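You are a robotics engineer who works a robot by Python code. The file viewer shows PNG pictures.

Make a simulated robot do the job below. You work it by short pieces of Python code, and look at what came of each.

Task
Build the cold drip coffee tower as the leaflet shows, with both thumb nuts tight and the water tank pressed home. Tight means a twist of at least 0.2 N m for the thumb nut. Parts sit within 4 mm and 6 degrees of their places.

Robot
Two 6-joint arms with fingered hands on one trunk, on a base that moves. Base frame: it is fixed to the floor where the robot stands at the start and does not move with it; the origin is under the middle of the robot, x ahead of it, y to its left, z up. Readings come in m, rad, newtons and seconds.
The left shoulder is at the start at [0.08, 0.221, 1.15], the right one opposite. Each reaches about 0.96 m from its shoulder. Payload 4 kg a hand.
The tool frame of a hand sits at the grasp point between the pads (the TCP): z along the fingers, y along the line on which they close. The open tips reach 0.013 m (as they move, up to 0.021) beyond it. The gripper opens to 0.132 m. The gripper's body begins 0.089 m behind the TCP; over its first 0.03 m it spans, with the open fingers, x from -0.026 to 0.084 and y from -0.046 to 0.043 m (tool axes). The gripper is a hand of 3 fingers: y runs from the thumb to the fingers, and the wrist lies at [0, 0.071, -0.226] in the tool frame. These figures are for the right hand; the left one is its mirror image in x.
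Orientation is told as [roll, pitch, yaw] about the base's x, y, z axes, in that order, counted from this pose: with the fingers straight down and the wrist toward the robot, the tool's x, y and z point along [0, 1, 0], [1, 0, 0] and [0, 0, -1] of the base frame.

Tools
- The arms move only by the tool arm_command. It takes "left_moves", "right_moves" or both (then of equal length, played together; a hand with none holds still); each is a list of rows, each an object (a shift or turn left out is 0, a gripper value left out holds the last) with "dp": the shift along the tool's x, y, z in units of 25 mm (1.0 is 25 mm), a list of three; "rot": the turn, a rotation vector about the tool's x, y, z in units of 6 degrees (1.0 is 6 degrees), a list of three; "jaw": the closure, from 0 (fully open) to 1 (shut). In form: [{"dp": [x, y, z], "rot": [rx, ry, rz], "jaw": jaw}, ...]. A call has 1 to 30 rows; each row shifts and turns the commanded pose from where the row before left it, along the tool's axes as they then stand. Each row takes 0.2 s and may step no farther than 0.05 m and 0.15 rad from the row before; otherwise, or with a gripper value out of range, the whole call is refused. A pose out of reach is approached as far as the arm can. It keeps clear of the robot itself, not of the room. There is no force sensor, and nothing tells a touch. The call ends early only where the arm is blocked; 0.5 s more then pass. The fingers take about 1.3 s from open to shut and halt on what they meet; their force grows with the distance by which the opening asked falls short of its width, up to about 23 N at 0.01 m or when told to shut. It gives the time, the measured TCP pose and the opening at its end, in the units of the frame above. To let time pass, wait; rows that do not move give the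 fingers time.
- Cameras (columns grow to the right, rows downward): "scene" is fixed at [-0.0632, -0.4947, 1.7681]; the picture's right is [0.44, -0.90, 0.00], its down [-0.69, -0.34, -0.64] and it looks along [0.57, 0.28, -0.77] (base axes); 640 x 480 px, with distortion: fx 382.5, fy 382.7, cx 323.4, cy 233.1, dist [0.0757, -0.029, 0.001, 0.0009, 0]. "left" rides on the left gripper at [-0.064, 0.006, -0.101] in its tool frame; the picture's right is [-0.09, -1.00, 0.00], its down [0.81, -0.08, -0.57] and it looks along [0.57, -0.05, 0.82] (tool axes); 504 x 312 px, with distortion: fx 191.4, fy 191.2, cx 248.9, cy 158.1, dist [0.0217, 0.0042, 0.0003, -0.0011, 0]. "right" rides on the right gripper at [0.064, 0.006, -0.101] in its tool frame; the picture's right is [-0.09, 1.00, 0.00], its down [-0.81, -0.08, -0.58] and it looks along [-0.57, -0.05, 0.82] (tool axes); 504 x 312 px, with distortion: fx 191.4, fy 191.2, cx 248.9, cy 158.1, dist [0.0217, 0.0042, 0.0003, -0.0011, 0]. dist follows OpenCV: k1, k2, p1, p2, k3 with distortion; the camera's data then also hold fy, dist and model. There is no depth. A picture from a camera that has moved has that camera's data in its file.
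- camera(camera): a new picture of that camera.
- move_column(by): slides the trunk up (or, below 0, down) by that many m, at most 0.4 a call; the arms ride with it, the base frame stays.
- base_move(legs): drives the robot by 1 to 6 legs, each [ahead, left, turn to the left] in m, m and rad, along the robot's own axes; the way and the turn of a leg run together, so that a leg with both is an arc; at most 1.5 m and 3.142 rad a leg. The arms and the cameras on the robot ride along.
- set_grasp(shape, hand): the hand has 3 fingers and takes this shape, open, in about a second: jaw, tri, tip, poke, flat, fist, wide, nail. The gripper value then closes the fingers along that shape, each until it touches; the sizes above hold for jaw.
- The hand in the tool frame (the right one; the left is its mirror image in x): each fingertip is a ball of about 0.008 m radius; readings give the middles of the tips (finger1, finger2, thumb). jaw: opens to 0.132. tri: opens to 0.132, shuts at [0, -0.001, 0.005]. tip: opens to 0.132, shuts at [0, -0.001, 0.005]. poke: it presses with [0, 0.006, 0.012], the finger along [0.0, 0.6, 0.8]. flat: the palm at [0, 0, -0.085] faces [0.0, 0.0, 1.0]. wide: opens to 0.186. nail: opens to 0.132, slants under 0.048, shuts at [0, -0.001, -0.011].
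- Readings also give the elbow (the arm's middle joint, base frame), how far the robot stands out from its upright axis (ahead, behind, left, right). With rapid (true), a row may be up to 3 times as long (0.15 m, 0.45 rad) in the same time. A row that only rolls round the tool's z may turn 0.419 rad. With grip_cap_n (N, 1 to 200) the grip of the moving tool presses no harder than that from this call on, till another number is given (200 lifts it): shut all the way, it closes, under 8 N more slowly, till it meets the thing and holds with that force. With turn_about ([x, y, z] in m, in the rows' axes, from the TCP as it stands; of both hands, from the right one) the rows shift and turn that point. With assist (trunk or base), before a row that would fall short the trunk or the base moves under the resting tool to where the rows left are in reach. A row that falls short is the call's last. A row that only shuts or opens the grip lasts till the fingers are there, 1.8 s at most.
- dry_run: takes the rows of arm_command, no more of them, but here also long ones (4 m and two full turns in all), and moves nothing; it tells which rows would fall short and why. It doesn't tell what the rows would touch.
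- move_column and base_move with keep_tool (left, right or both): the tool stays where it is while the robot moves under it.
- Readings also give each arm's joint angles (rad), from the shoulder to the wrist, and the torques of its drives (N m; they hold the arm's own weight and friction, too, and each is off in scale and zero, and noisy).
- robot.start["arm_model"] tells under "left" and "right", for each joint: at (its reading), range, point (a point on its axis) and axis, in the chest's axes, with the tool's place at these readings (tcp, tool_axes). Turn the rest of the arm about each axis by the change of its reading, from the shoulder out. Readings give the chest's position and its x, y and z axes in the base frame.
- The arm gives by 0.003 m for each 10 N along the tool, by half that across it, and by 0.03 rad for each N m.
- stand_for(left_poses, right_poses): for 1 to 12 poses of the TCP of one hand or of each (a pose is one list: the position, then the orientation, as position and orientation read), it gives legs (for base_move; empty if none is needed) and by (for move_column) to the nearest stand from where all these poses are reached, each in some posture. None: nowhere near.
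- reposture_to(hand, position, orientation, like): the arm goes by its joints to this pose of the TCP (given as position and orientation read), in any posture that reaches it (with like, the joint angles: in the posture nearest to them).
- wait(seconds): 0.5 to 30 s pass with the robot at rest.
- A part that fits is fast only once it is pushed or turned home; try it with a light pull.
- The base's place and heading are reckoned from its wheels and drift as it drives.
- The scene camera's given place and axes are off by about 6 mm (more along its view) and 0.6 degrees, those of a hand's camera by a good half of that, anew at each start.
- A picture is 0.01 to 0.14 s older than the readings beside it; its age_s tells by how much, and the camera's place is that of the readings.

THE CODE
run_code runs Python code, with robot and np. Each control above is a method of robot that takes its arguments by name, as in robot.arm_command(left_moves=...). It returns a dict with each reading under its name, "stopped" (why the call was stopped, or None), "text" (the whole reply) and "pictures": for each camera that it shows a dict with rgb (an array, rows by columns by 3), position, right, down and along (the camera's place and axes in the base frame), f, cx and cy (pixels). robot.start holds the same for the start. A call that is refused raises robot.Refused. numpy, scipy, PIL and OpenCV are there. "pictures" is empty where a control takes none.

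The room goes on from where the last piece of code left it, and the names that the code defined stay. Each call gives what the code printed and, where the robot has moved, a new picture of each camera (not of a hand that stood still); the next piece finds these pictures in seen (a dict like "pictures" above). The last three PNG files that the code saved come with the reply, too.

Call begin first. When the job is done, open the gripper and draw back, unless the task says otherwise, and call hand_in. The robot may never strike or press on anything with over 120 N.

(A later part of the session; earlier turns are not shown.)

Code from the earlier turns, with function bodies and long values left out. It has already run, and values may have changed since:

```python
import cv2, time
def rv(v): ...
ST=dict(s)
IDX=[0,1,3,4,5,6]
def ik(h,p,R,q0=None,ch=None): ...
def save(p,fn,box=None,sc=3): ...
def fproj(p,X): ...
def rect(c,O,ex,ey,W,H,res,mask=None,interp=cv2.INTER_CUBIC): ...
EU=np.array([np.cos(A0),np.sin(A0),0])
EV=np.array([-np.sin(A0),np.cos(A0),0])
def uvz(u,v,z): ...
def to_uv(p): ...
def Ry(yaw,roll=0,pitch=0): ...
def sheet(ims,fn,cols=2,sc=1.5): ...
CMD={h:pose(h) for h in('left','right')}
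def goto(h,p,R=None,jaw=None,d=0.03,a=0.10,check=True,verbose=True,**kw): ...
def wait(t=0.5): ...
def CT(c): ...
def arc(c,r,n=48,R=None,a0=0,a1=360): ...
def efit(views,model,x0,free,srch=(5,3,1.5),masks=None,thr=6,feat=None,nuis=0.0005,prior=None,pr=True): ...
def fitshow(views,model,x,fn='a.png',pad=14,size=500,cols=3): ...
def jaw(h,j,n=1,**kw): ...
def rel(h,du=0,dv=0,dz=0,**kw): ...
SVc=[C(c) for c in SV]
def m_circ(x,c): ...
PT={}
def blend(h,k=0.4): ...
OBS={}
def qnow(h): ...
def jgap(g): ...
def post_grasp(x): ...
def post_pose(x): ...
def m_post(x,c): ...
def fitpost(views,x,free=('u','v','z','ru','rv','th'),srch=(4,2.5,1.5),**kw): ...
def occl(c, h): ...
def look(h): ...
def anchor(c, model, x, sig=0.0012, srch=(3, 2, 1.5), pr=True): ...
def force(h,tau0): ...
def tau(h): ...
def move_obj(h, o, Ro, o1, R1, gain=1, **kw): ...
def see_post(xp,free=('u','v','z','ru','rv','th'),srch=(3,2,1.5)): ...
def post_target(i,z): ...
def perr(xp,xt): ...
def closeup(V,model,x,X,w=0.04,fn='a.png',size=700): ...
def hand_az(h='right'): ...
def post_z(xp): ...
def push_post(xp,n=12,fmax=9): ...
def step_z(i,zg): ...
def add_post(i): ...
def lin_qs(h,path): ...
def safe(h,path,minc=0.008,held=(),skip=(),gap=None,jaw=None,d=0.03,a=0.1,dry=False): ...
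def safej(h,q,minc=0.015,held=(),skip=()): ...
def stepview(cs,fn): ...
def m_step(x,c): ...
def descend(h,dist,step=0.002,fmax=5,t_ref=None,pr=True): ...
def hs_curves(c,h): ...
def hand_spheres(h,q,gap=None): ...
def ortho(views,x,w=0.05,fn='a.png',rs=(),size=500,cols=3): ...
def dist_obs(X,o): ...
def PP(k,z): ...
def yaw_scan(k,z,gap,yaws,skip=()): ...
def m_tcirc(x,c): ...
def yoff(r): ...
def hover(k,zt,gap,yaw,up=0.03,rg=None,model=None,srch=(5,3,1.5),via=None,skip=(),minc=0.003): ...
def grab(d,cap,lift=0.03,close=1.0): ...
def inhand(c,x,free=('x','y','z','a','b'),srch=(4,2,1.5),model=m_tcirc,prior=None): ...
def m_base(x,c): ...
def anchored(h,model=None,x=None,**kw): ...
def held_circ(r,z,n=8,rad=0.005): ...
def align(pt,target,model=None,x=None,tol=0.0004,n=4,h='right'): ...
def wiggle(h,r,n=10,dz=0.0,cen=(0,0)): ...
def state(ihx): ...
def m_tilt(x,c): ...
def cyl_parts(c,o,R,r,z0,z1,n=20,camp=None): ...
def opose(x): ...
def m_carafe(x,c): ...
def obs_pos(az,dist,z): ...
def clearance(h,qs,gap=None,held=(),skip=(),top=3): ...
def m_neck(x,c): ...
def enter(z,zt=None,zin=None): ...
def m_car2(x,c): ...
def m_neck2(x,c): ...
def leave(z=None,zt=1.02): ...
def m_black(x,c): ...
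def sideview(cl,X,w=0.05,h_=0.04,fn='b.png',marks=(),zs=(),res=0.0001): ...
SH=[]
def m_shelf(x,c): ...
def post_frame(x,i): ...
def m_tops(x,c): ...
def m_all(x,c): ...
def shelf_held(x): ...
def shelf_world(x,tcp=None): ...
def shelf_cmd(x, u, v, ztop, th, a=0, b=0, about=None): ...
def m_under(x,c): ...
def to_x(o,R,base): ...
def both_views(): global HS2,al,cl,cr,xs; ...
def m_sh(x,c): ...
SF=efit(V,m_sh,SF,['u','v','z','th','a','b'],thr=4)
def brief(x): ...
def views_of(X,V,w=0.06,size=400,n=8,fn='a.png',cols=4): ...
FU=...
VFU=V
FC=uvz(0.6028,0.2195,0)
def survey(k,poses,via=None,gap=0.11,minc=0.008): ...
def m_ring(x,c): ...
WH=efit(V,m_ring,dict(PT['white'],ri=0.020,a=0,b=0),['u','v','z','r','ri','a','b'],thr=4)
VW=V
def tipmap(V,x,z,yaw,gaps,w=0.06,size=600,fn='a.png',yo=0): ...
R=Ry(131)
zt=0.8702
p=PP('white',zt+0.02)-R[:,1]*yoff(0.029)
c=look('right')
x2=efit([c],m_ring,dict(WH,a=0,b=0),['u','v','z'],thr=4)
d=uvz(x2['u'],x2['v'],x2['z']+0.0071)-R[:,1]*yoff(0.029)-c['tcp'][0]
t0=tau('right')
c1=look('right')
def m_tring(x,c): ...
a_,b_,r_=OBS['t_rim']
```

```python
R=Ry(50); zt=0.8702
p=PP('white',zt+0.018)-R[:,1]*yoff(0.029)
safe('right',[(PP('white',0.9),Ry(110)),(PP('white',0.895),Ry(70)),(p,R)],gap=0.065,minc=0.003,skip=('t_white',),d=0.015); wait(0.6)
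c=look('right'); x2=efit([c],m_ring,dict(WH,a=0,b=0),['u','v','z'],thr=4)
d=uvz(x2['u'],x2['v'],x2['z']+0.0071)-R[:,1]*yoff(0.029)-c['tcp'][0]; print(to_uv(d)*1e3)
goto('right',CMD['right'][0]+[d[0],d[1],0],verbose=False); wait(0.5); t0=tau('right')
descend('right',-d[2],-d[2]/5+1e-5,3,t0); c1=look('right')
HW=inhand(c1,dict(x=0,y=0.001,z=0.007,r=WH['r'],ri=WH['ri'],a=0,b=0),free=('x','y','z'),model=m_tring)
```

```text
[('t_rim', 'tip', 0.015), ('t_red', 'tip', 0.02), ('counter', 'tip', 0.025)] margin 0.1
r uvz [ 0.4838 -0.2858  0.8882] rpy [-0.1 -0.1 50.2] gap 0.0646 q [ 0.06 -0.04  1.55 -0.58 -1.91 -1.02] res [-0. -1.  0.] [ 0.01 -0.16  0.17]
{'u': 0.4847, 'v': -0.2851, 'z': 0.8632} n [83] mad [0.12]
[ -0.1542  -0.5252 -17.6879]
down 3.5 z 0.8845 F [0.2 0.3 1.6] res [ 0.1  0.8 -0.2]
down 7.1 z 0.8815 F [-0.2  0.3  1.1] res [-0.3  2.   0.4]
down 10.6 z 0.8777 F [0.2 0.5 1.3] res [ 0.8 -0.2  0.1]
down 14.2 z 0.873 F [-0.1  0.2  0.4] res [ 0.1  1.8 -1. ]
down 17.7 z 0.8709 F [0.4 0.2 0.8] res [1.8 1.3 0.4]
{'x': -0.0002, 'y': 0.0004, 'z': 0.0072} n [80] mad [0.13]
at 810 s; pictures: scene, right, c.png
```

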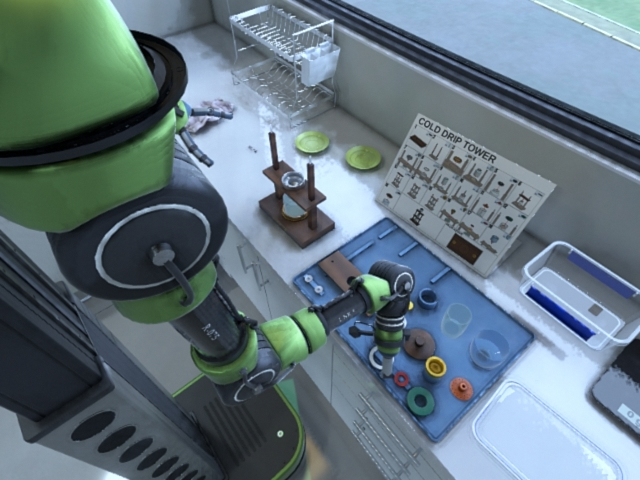

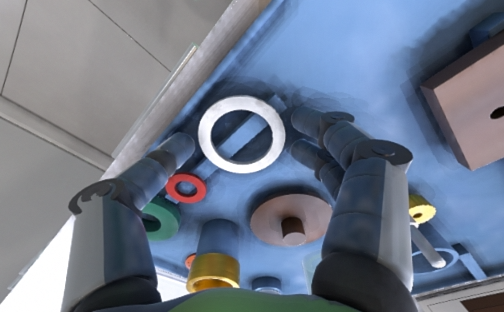

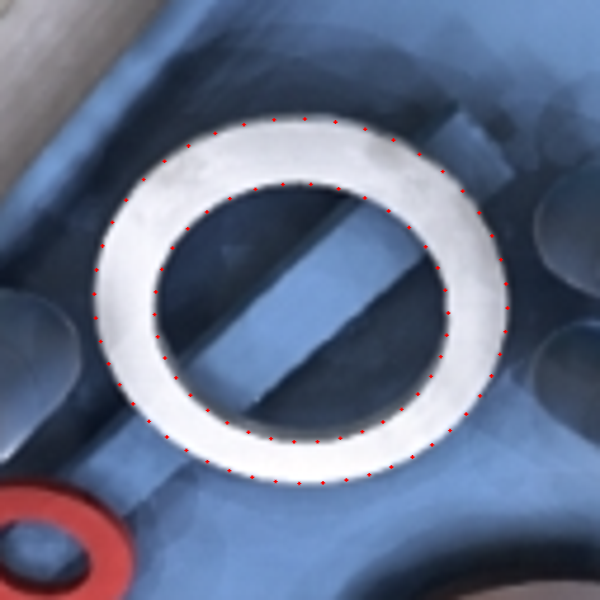

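```python
descend('right',0.001,0.001,3,t0); c1=look('right')
jaw('right',1.0,4,grip_cap_n=5); wait(0.5); c2=look('right'); rel('right',0,0,0.02,d=0.005); wait(0.5); c3=look('right'); print(ST['right_fingertips'])
sheet([c['rgb'][40:260,130:380] for c in(c1,c2,c3)],'b.png',3,2.1)
for c in(c1,c2,c3): HW=inhand(c,HW,free=('x','y','z','a','b'),model=m_tring)
```

```text
down 1.0 z 0.869 F [0.1 0.1 0.8] res [ 0.7  2.3 -0.5]
gap 0.0515 [[0.0119, 0.0339, 0.0055], [-0.012, 0.0339, 0.0046], [0.0, -0.0334, 0.0036]]
r uvz [ 0.4833 -0.2845  0.8905] rpy [-0.1 -0.1 50.1] gap 0.0515 q [ 0.06 -0.04  1.55 -0.58 -1.91 -1.02] res [-0.4  1.2  1. ] [-0.04 -0.06  0.04]
[[0.0114, 0.033, 0.0051], [-0.012, 0.0339, 0.0046], [0.0, -0.0334, 0.0036]]
{'x': -0.0007, 'y': 0.0008, 'z': 0.0058, 'a': -0.0006, 'b': -0.0039} n [80] mad [0.12]
{'x': -0.0007, 'y': 0.0014, 'z': 0.005, 'a': 0.0073, 'b': 0.0264} n [67] mad [0.12]
{'x': -0.0006, 'y': 0.0014, 'z': 0.0047, 'a': 0.0048, 'b': 0.0306} n [67] mad [0.13]
at 815 s; pictures: scene, right, b.png, c.png
```

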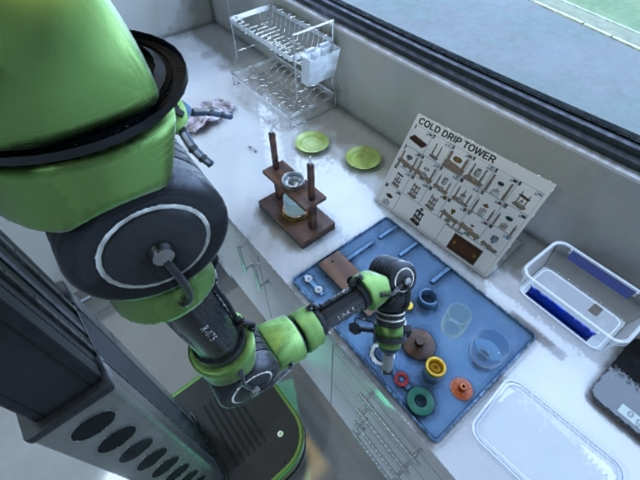

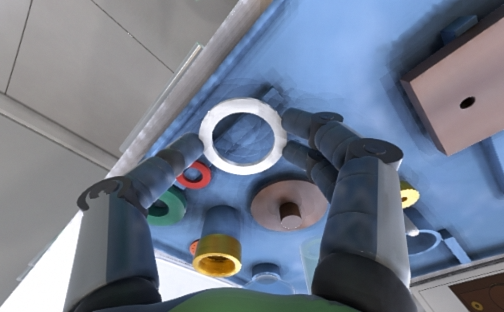

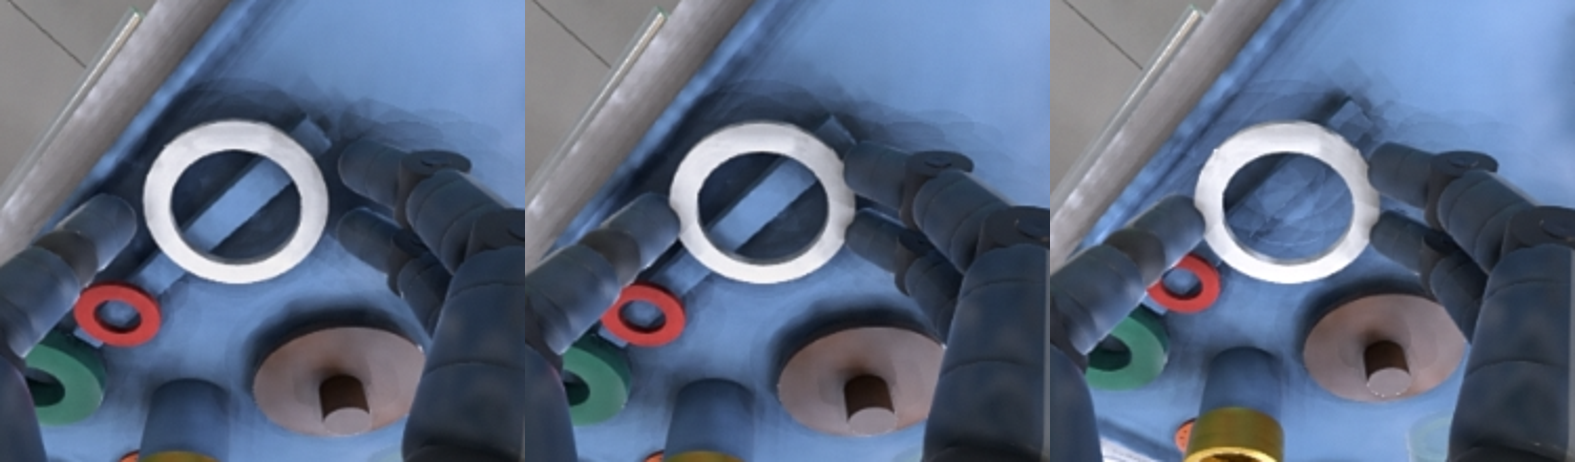

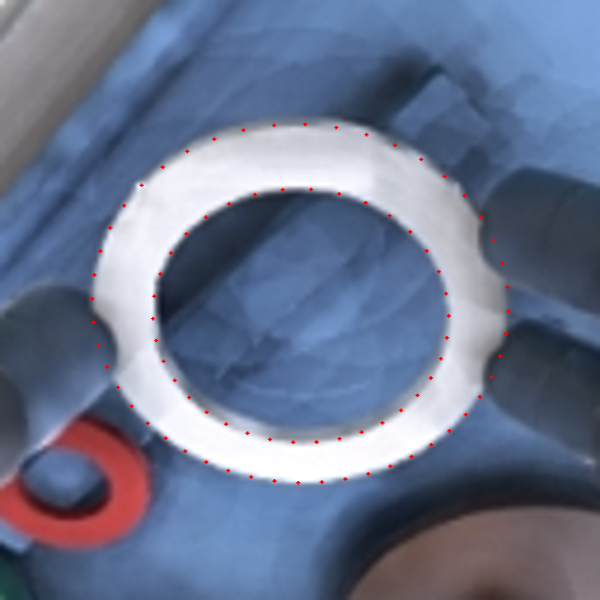

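```python
del OBS['t_white']; heldW=held_circ(0.026,0.006,rad=0.003)
def m_fu(x,c): o=uvz(x['u'],x['v'],x['z']); return [arc(o,x['r'],64),arc(o,x['ri'],64)]
FUo=dict(u=0.6028,v=0.2195,z=1.016,r=0.033,ri=0.0295)
safe('right',[(PP('white',0.90),Ry(70)),(PP('white',0.92),Ry(110)),(PP('white',0.97)+uvz(0,0.05,0),Ry(135))]+enter(1.05,1.05)[:-1]+[(FC+[0,0,1.05],Ry(150))],held=heldW,d=0.025)
wait(0.6); a=anchored('right',m_sh,SF); HW=inhand(a,HW,free=('x','y','z','a','b'),model=m_tring)
save(a,'a.png',(150,50,350,230),5)
```

```text
[('postu-1', 'cam', 0.019), ('funnel', 'tip', 0.021), ('t_rim', 'tip', 0.023)] margin 0.14
r uvz [0.6036 0.2215 1.0498] rpy [  0.3   0.  149.9] gap 0.0515 q [-0.89  0.64  1.06 -0.69 -1.57 -1.77] res [ 0.8  2.  -0.2] [-0.25  0.14 -0.08]
anchor right [ 0.1 -0.6  0.9]
{'x': -0.0006, 'y': 0.0013, 'z': 0.0044, 'a': 0.002, 'b': 0.0404} n [61] mad [0.14]
at 825 s; pictures: scene, right, c.png, a.png
```

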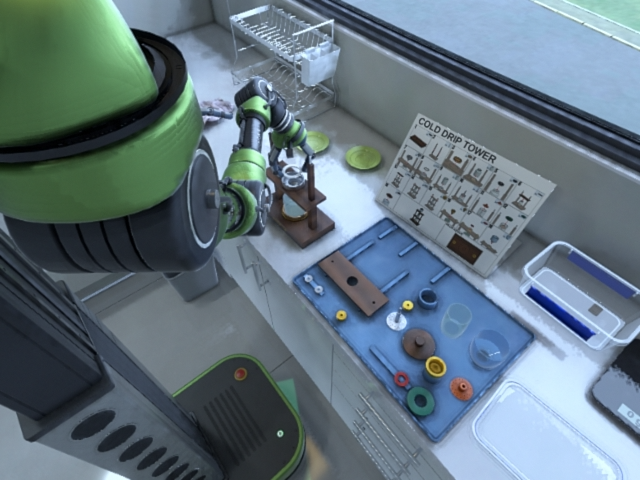

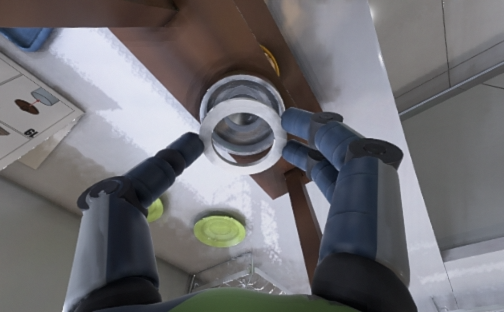

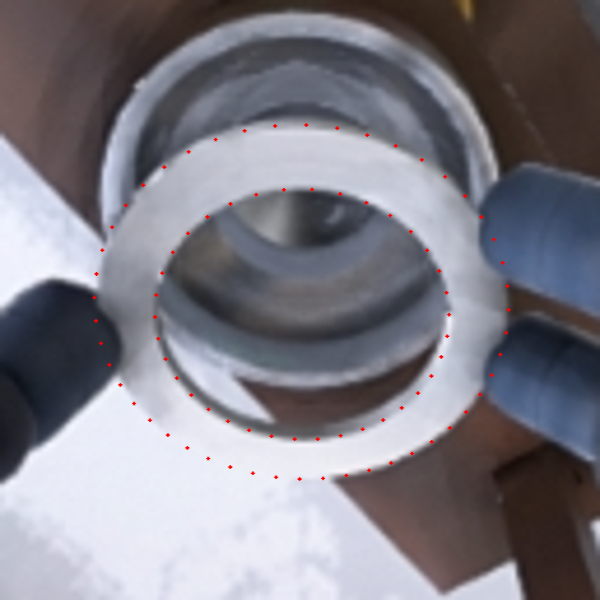

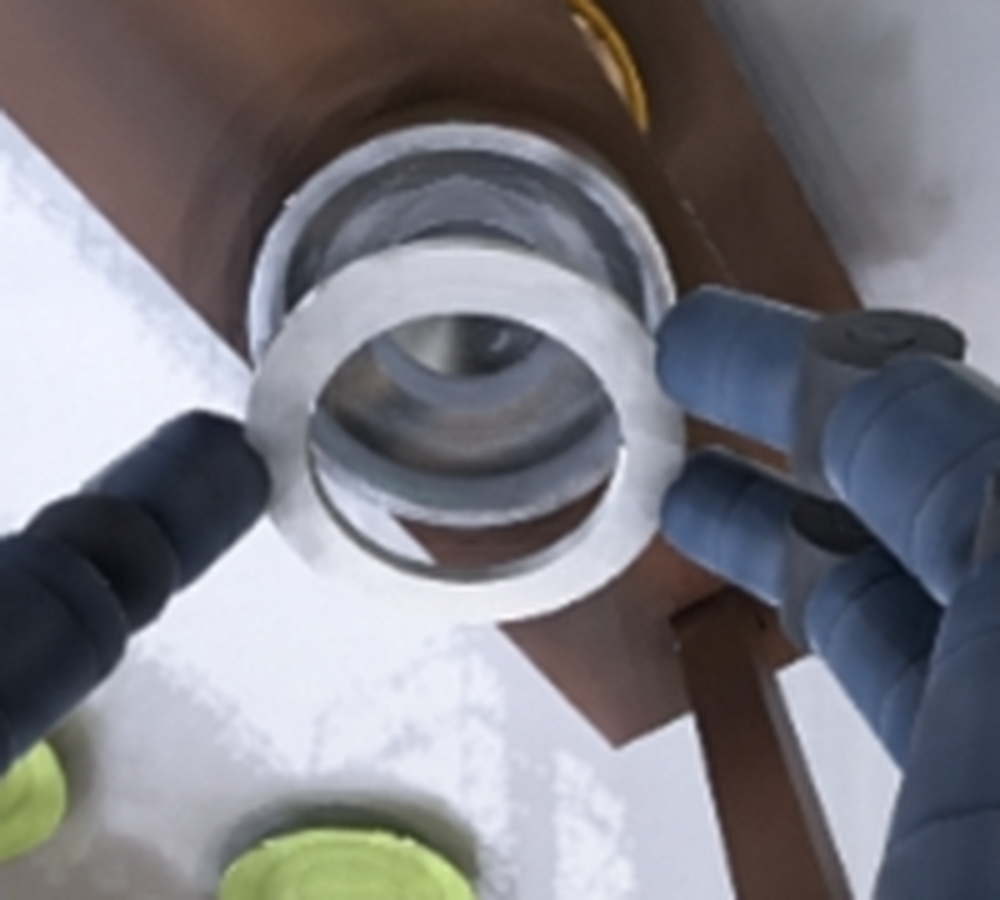

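```python
FH=efit(VFU[:3],m_circ,dict(u=0.6028,v=0.2195,z=1.005,r=0.0155),['u','v','z','r'],srch=(4,2,1.5),thr=4,nuis=0.0002); fitshow(VFU[:3],m_circ,FH,'c.png',pad=25,size=400)
def mask_ring(c,x,grow=0.0012,hole=True,th=0.003):
    ct=CT(c); m=c['mask'].copy(); R=rv([x.get('a',0),x.get('b',0),0]); o=np.array([x['x'],x['y'],x['z']]); k=np.zeros_like(m)
    for dz in np.linspace(0,th,max(2,int(th/0.002))):
        k2=np.zeros_like(m)
        cv2.fillPoly(k2,[np.round(fproj(ct,arc(o+R@[0,0,dz],x['r']+grow,48,R)[0])[0]).astype(np.int32)],1)
        if hole: cv2.fillPoly(k2,[np.round(fproj(ct,arc(o+R@[0,0,dz],x['ri']-grow,48,R)[0])[0]).astype(np.int32)],0)
        k|=k2
    m[k>0]=0; return m
def m_fall(x,c):
    o=uvz(x['u'],x['v'],x['z']); return [arc(o,0.033,64),arc(o,0.0295,64),arc(o+[0,0,FH['z']-1.016],FH['r'],48)]
def ring_err(pr=True):
    global HW
    c=look('right'); HW=efit([CT(c)],m_tring,HW,['x','y','z','a','b'],srch=(2,1.5),thr=4,pr=pr); c['mask']=mask_ring(c,HW)
    a=anchor(c,m_sh,SF,pr=False); x=efit([a],m_fall,dict(u=0.6028,v=0.2195,z=1.016),['u','v'],srch=(2,1.5),thr=4,pr=pr); fitshow([a],m_fall,x,'a.png',pad=20,size=700)
    p,R=c['tcp']; p=p+a['position']-c['position']; e=uvz(x['u'],x['v'],x['z'])-(p+R@[HW['x'],HW['y'],HW['z']]); print('err',to_uv(e).round(5)*1e3); return e
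e=ring_err(); goto('right',CMD['right'][0]+[e[0],e[1],e[2]+0.0105],d=0.006,verbose=False); wait(0.6); e=ring_err(); t0=tau('right')
```

```text
{'u': 0.6024, 'v': 0.2193, 'z': 1.0048, 'r': 0.0161} n [48, 48, 48] mad [0.13, 0.12, 0.13]
{'x': -0.0005, 'y': 0.0013, 'z': 0.0043, 'a': 0.002, 'b': 0.0417} n [62] mad [0.22]
{'u': 0.6028, 'v': 0.2191} n [106] mad [0.26]
err [ -0.82  -3.17 -29.47]
{'x': -0.0008, 'y': 0.0013, 'z': 0.0048, 'a': 0.0038, 'b': 0.0328} n [64] mad [0.14]
{'u': 0.6028, 'v': 0.219} n [66] mad [0.32]
err [  0.24  -0.2  -10.78]
at 827 s; pictures: scene, right, c.png, a.png
```

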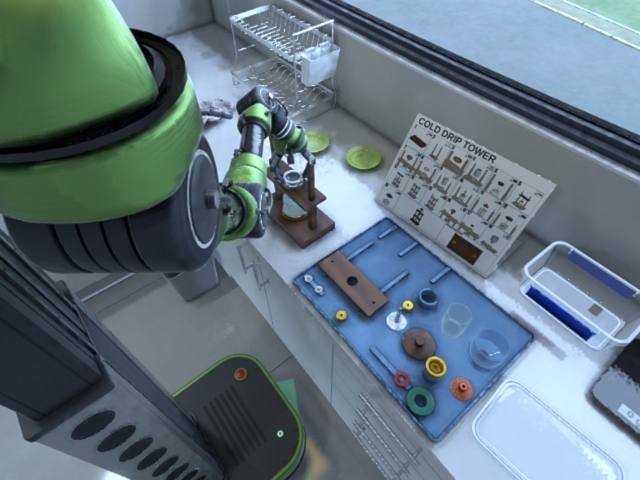

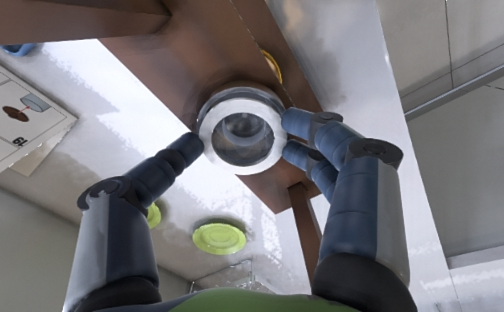

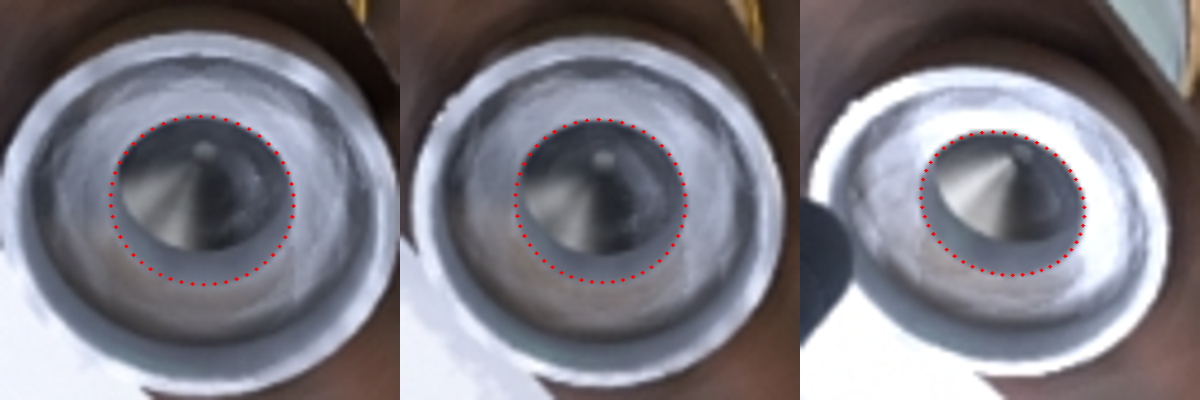

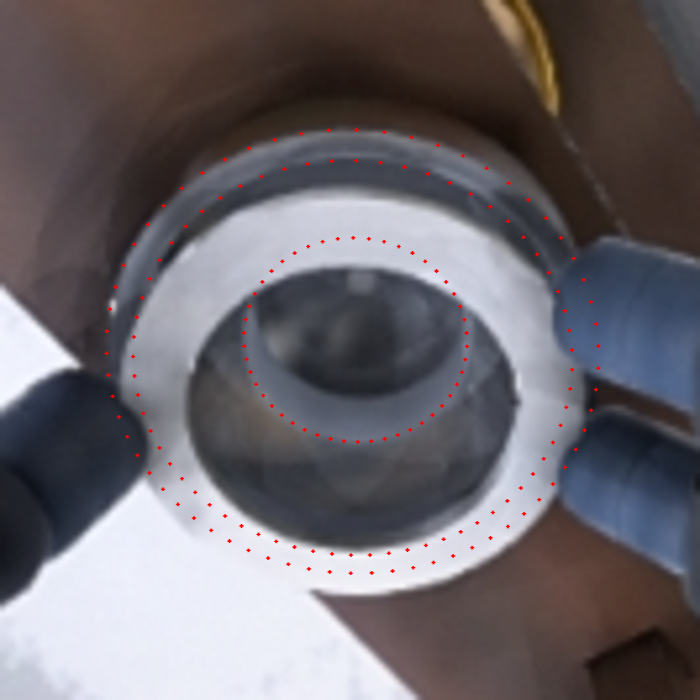

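```python
rel('right',0.0002,-0.0002,0,verbose=False)
descend('right',0.003,0.001,1.2,t0); e=ring_err()
cl=look('left'); sideview(cl,FC+[0,0,1.018],0.05,0.025,'b.png',marks=(0,0.033),zs=(1.016,),res=0.0001);
```

```text
down 1.0 z 1.031 F [-0.1 -0.  -0. ] res [1.4 1.2 1.1]
down 2.0 z 1.03 F [ 0.3 -0.1 -1.8] res [0.2 0.4 1.1]
{'x': -0.001, 'y': 0.0012, 'z': 0.005, 'a': 0.0011, 'b': 0.0392} n [64] mad [0.13]
{'u': 0.603, 'v': 0.2189} n [53] mad [0.42]
err [ 0.91  0.31 -8.56]
picture right = [-0.8195 -0.573   0.    ]
at 829 s; pictures: scene, a.png, b.png
```

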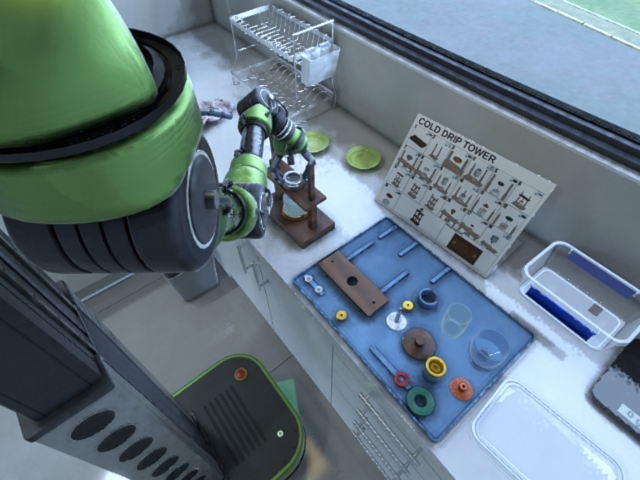

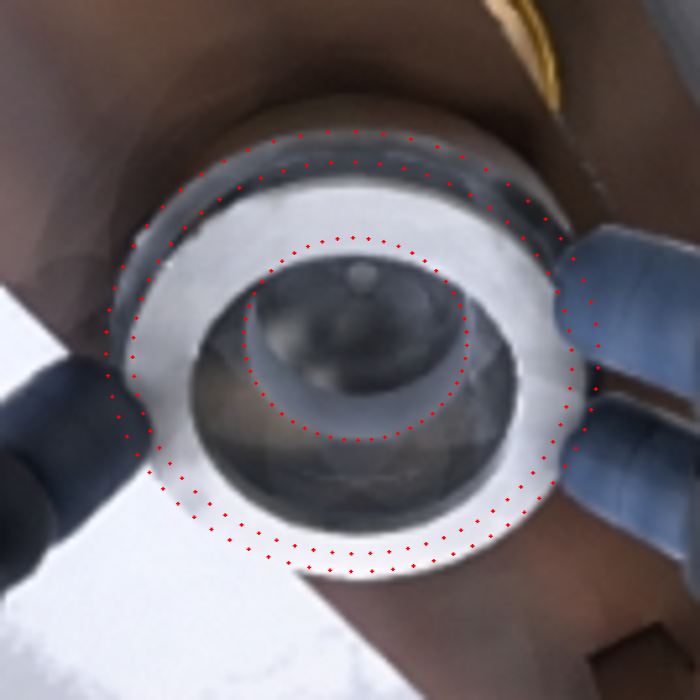

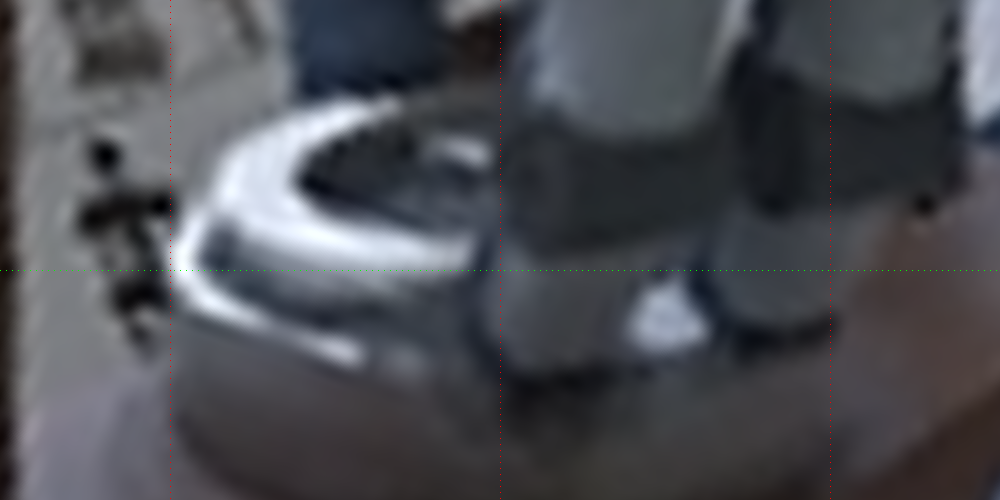

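```python
rel('right',0,0,0.0015,verbose=False); rel('right',0.0007,0.0003,0,verbose=False); rel('right',0,0,-0.0008,verbose=False); wait(0.6); e=ring_err(); print(force('right',t0))
if np.linalg.norm(e[:2])<0.00055:
    jaw('right',jgap(0.068),3); wait(0.5); rel('right',0,0,0.015,d=0.01,verbose=False); wait(0.6)
    a=anchored('right',m_sh,SF); save(a,'c.png',(170,50,320,200),6)
cl=look('left'); sideview(cl,FC+[0,0,1.018],0.05,0.025,'b.png',marks=(0,0.033),zs=(1.016,),res=0.0001);
```

```text
{'x': -0.001, 'y': 0.0012, 'z': 0.005, 'a': 0.0003, 'b': 0.0382} n [65] mad [0.13]
{'u': 0.6023, 'v': 0.2192} n [64] mad [0.31]
err [-0.75  0.1  -8.62]
[ 0.6 -0.2 -1.5]
picture right = [-0.8196 -0.5729  0.    ]
at 831 s; pictures: scene, a.png, b.png
```

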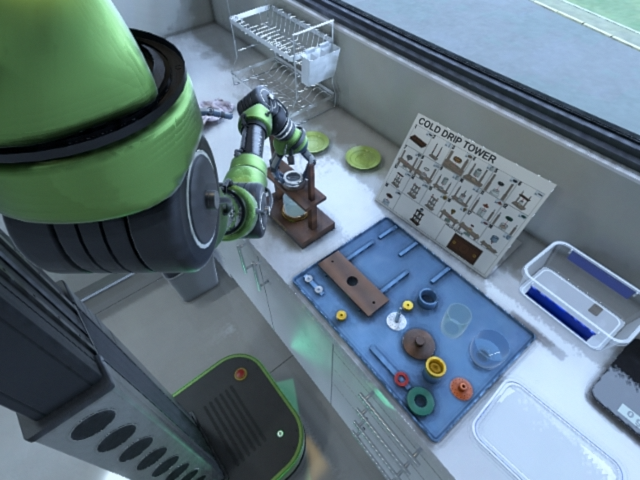

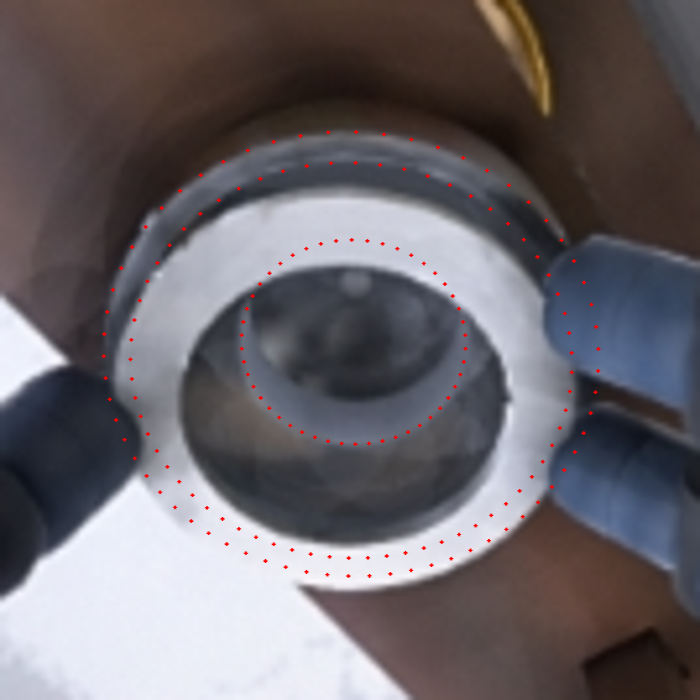

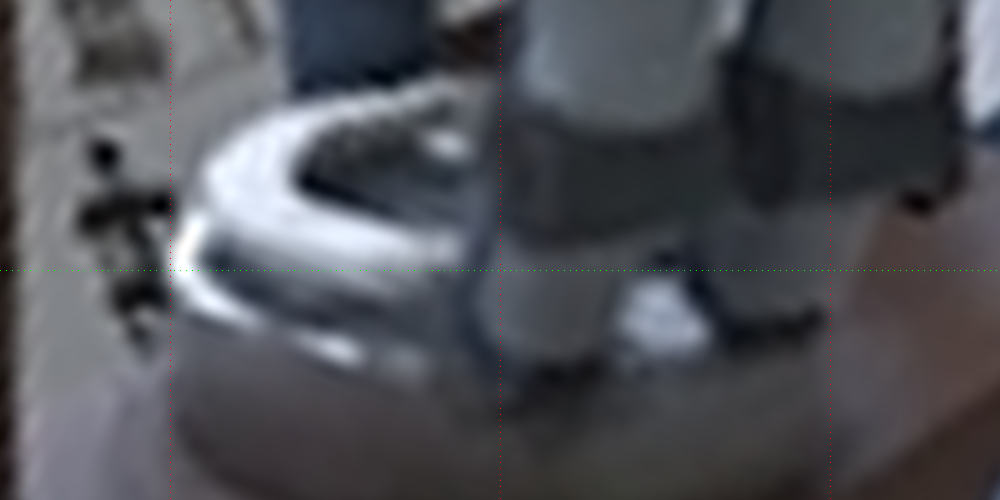

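```python
for i in range(5):
    goto('right',CMD['right'][0]+[0.55*e[0],0.55*e[1],0.0002],verbose=False); wait(0.6); e=ring_err(False)
    if np.linalg.norm(e[:2])<0.00045: break
print(force('right',t0))
if np.linalg.norm(e[:2])<0.00045:
    jaw('right',jgap(0.068),3); wait(0.5); rel('right',0,0,0.015,d=0.01,verbose=False); wait(0.6)
    a=anchored('right',m_sh,SF); save(a,'c.png',(170,50,320,200),6)
cl=look('left'); sideview(cl,FC+[0,0,1.018],0.05,0.025,'b.png',marks=(0,0.033),zs=(1.016,),res=0.0001);
```

```text
err [-0.74  0.08 -8.48]
err [ 0.3  -0.07 -9.39]
[ 0.1  0.1 -0.1]
gap 0.0668 [[0.0121, 0.0402, 0.0053], [-0.0111, 0.042, 0.0054], [0.0004, -0.0428, 0.0042]]
anchor right [0.3 0.2 0.6]
picture right = [-0.8197 -0.5728  0.    ]
at 837 s; pictures: scene, right, a.png, c.png, b.png
```

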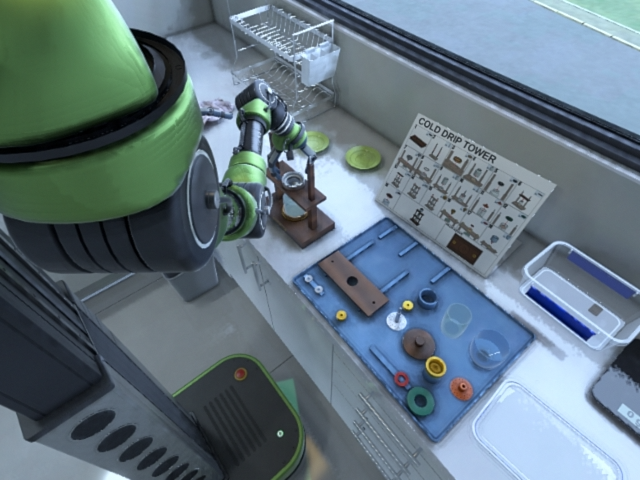

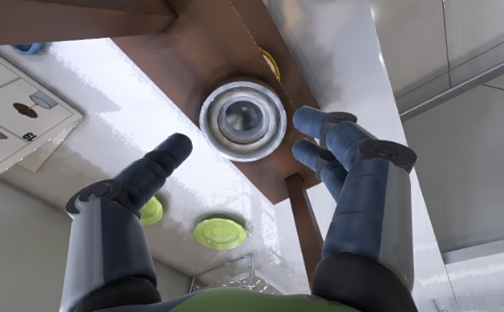

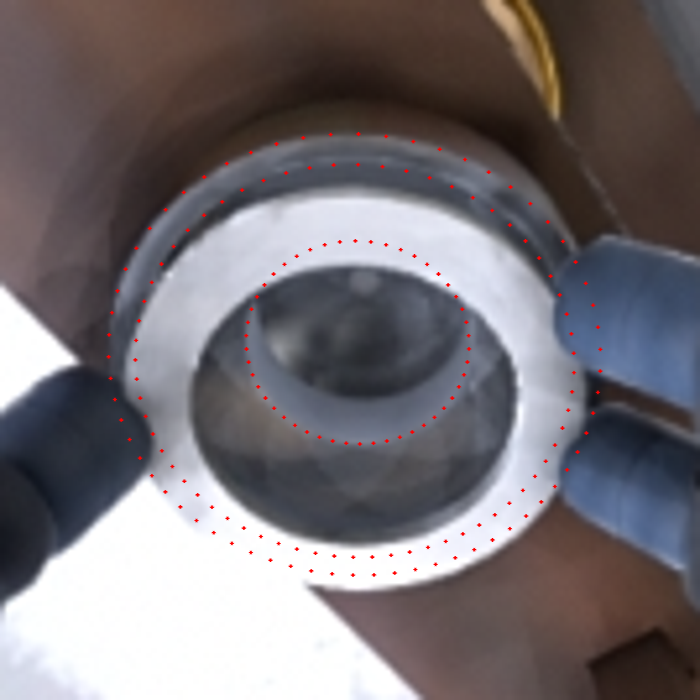

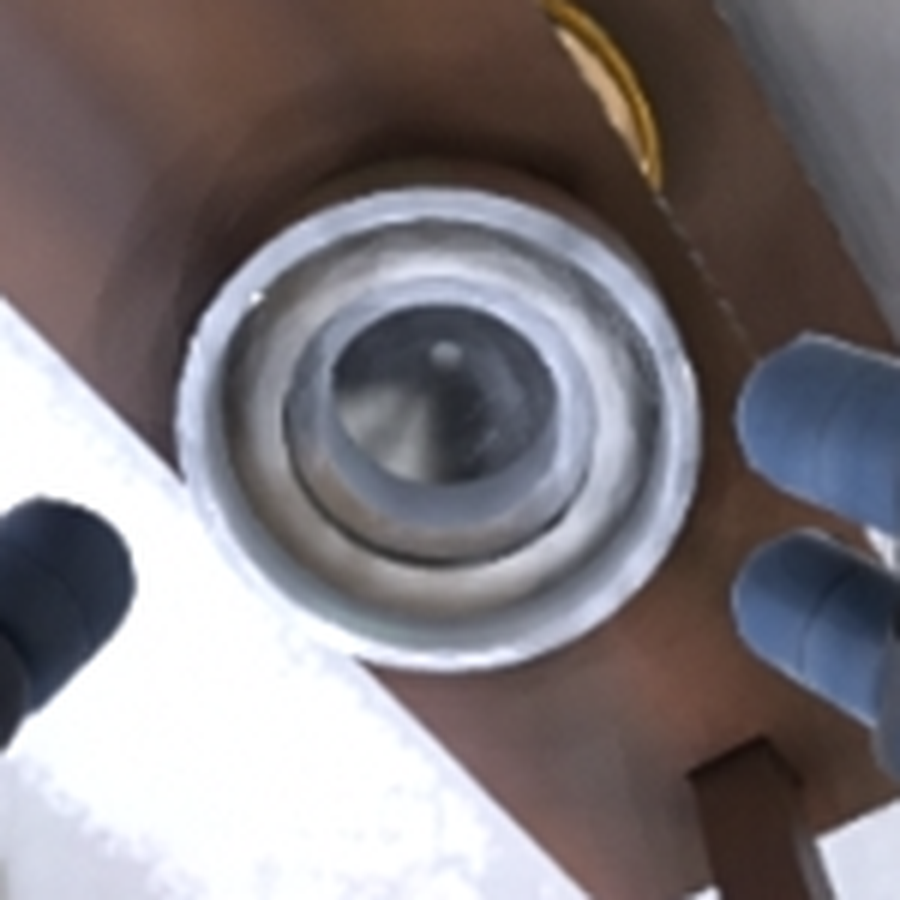

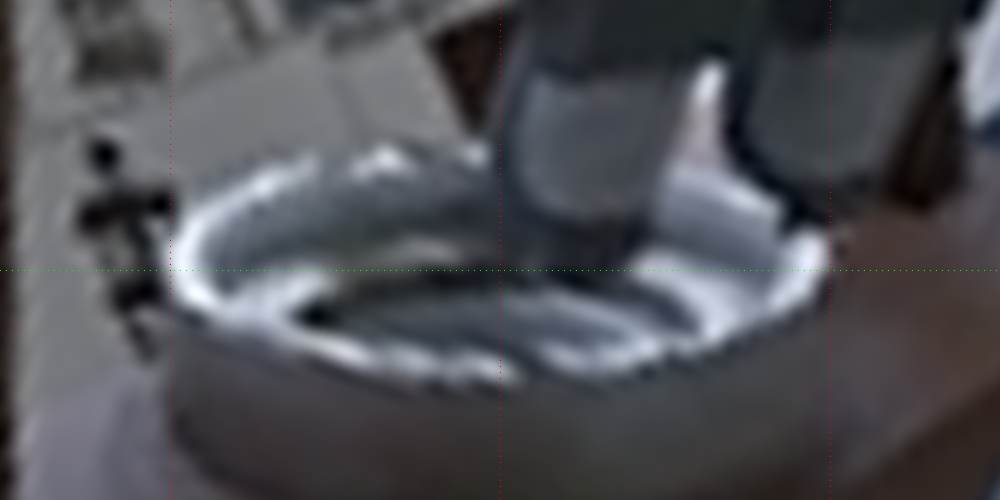

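```python
V=[a]; rel('right',0,0,0.02,d=0.015,verbose=False); wait(0.6); V.append(anchored('right',m_sh,SF)); rel('right',-0.035,0,0.0,d=0.015,verbose=False); wait(0.6); V.append(anchored('right',m_sh,SF))
GK=efit(V,m_tilt,dict(u=0.6026,v=0.2193,z=1.008,r=0.021,a=0,b=0),['u','v','z','a','b'],srch=(3,2,1.5),thr=4,nuis=0.0002); fitshow(V,m_tilt,GK,'c.png',pad=25,size=450)
FU=efit(V,m_tilt,FU,['u','v','z'],srch=(3,2,1.5),thr=4,nuis=0.0002)
views_of(PP('chamber',0.895),SVc+SH+VW,0.07)
yaw_scan('chamber',0.92,0.07,range(60,171,10))
```

```text
anchor right [ 0.6 -0.4  0.4]
anchor right [ 0.6  0.7 -0.5]
{'u': 0.6023, 'v': 0.2189, 'z': 1.0089, 'a': -0.0013, 'b': -0.0018} n [64, 64, 47] mad [0.11, 0.12, 0.13]
{'u': 0.6023, 'v': 0.2189, 'z': 1.017} n [59, 62, 51] mad [0.12, 0.12, 0.11]
60 ok 0.34 [('t_tank', 'dip', 0.005), ('holderF', 'tip', 0.03), ('t_lid', 'tip', 0.069)]
70 ok 0.41 [('t_tank', 'dip', -0.001), ('holderF', 'tip', 0.03), ('t_nut2', 'tip', 0.072)]
80 ok 0.5 [('t_tank', 'dip', -0.004), ('holderF', 'tip', 0.031), ('t_lid', 'tip', 0.068)]
90 ok 0.59 [('t_tank', 'dip', -0.004), ('holderF', 'tip', 0.03), ('t_lid', 'tip', 0.062)]
100 ok 0.69 [('t_tank', 'dip', -0.001), ('holderF', 'tip', 0.03), ('t_lid', 'tip', 0.057)]
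110 ok 0.79 [('t_tank', 'dip', 0.004), ('holderF', 'tip', 0.031), ('t_lid', 'tip', 0.053)]
120 ok 0.89 [('t_tank', 'dip', 0.011), ('holderF', 'tip', 0.034), ('t_lid', 'tip', 0.05)]
130 ok 0.72 [('t_tank', 'dip', 0.019), ('holderF', 'tip', 0.038), ('t_lid', 'tip', 0.047)]
140 ok 0.5 [('t_tank', 'dip', 0.028), ('holderF', 'tip', 0.044), ('t_lid', 'tip', 0.046)]
150 ok 0.26 [('t_tank', 'dip', 0.036), ('t_lid', 'tip', 0.046), ('t_knob', 'tip', 0.049)]
160 ok 0.0 [('t_tank', 'dip', 0.045), ('t_lid', 'tip', 0.046), ('t_knob', 'tip', 0.05)]
170 FAIL 0.0 [('holderF', 'tip', 0.042), ('t_lid', 'tip', 0.043), ('t_knob', 'tip', 0.049)]
at 840 s; pictures: scene, right, c.png, a.png
```

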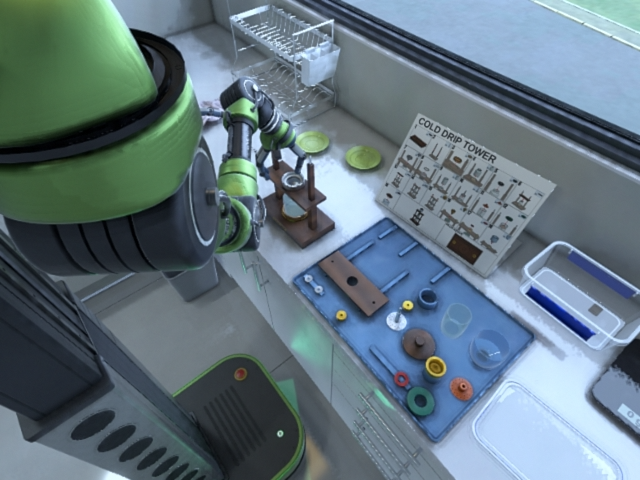

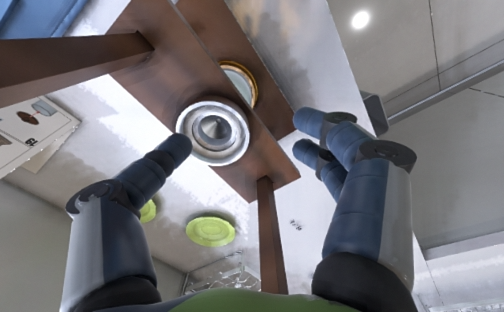

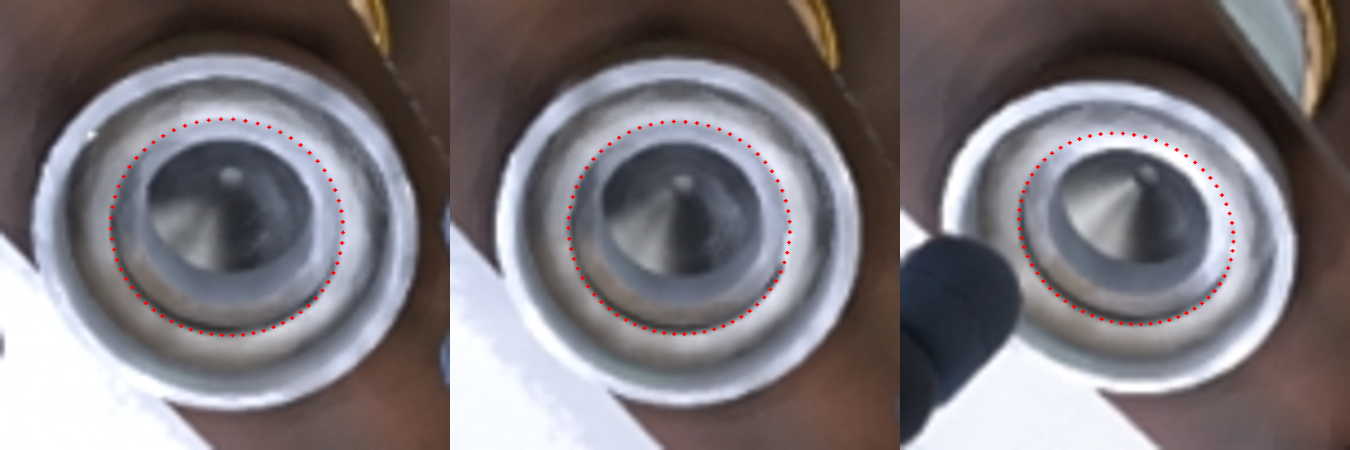

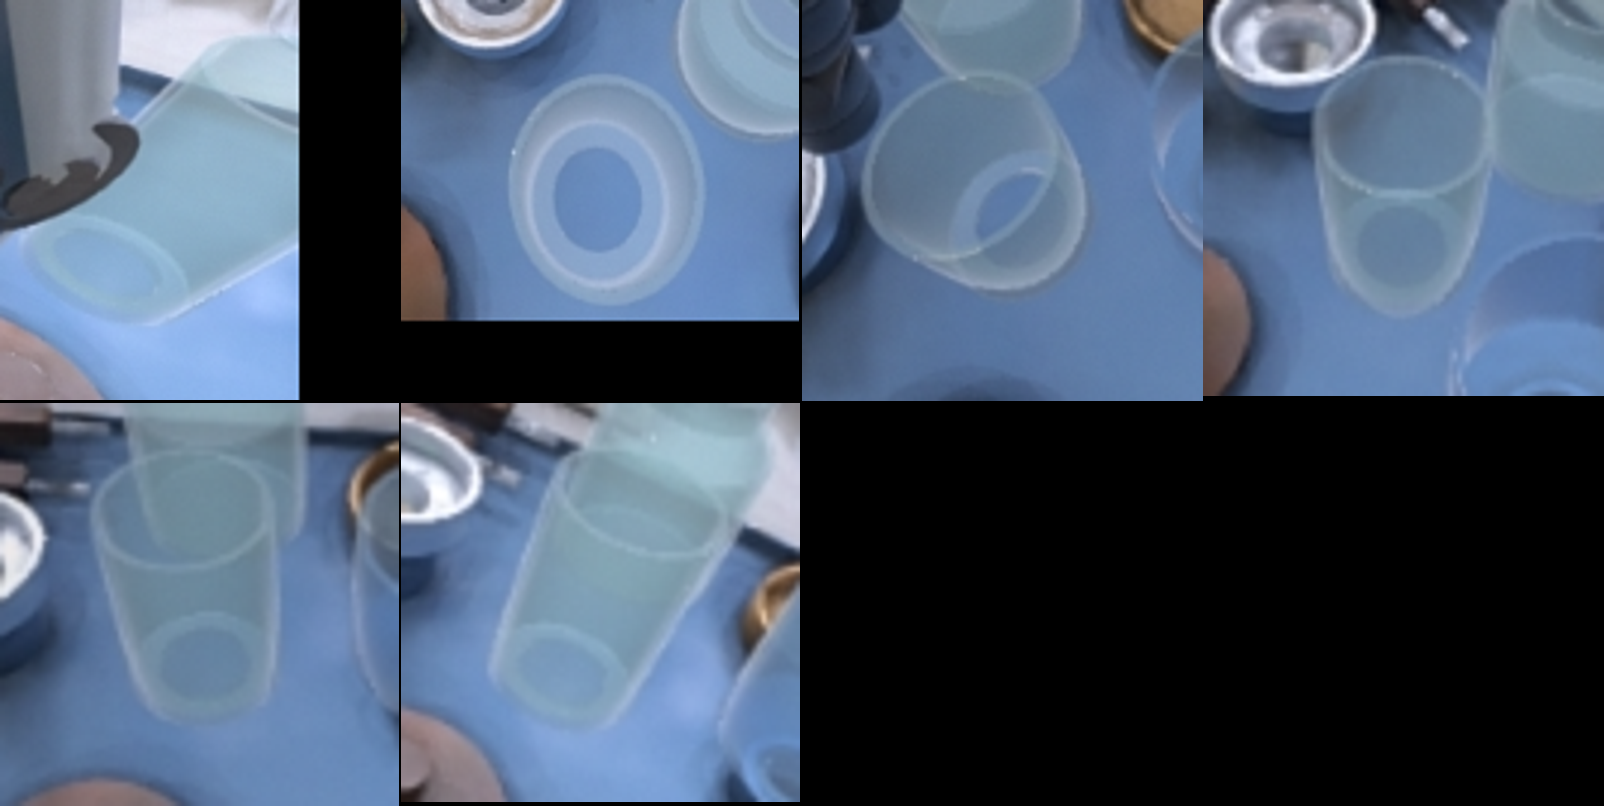

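```python
FC=uvz(0.6024,0.2191,0)
V=survey('chamber',[(-0.04,0.05,0.99,140),(0.02,0.03,0.99,140),(-0.03,-0.03,0.985,135),(0,0,0.965,140)],via=leave(1.07,1.07)[1:]+[(uvz(0.58,-0.2,1.03),Ry(140))],gap=0.10); VCH=V
CH=efit(V,m_circ,dict(PT['chamber'],r=0.0285),['u','v','z','r'],srch=(4,2,1.5),thr=3); fitshow(V,m_circ,CH,'a.png',pad=45,size=600,cols=2)
```

```text
[('postu-1', 'knuckle', 0.032), ('funnel', 'tip', 0.038), ('t_chamber', 'tip', 0.04)] margin 0.18
r uvz [ 0.6367 -0.2892  0.9884] rpy [  0.   -0.2 140. ] gap 0.0995 q [ 0.09  0.1   1.68 -0.4  -1.22 -2.5 ] res [ 1.2  1.5 -1.6] [ 0.11  0.13 -0.05]
[('t_chamber', 'tip', 0.039), ('t_stem', 'tip', 0.058), ('t_tank', 'tip', 0.076)] margin 0.49
r uvz [ 0.6976 -0.3106  0.99  ] rpy [  0.   -0.2 140. ] gap 0.0995 q [ 0.12  0.27  1.47 -0.39 -1.16 -2.51] res [2.1 0.2 0. ] [ 0.15  0.18 -0.05]
[('t_tank', 'tip', 0.039), ('t_chamber', 'tip', 0.045), ('t_valve', 'tip', 0.077)] margin 0.44
r uvz [ 0.6461 -0.3701  0.9847] rpy [ -0.2  -0.1 135. ] gap 0.0995 q [ 0.26  0.17  1.59 -0.36 -1.16 -2.57] res [ 0.7  0.7 -0.3] [ 0.2  -0.04  0.02]
[('t_chamber', 'tip', 0.03), ('t_tank', 'tip', 0.032), ('t_stem', 'tip', 0.073)] margin 0.44
r uvz [ 0.6753 -0.3414  0.9663] rpy [  0.1  -0.1 139.8] gap 0.0995 q [ 0.19  0.22  1.47 -0.37 -1.08 -2.56] res [-0.2 -0.6  1.3] [-0.01  0.08 -0.22]
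{'u': 0.6773, 'v': -0.3408, 'z': 0.9341, 'r': 0.0287} n [42, 27, 48, 48] mad [0.11, 0.47, 0.11, 0.1]
at 852 s; pictures: scene, right, a.png
```

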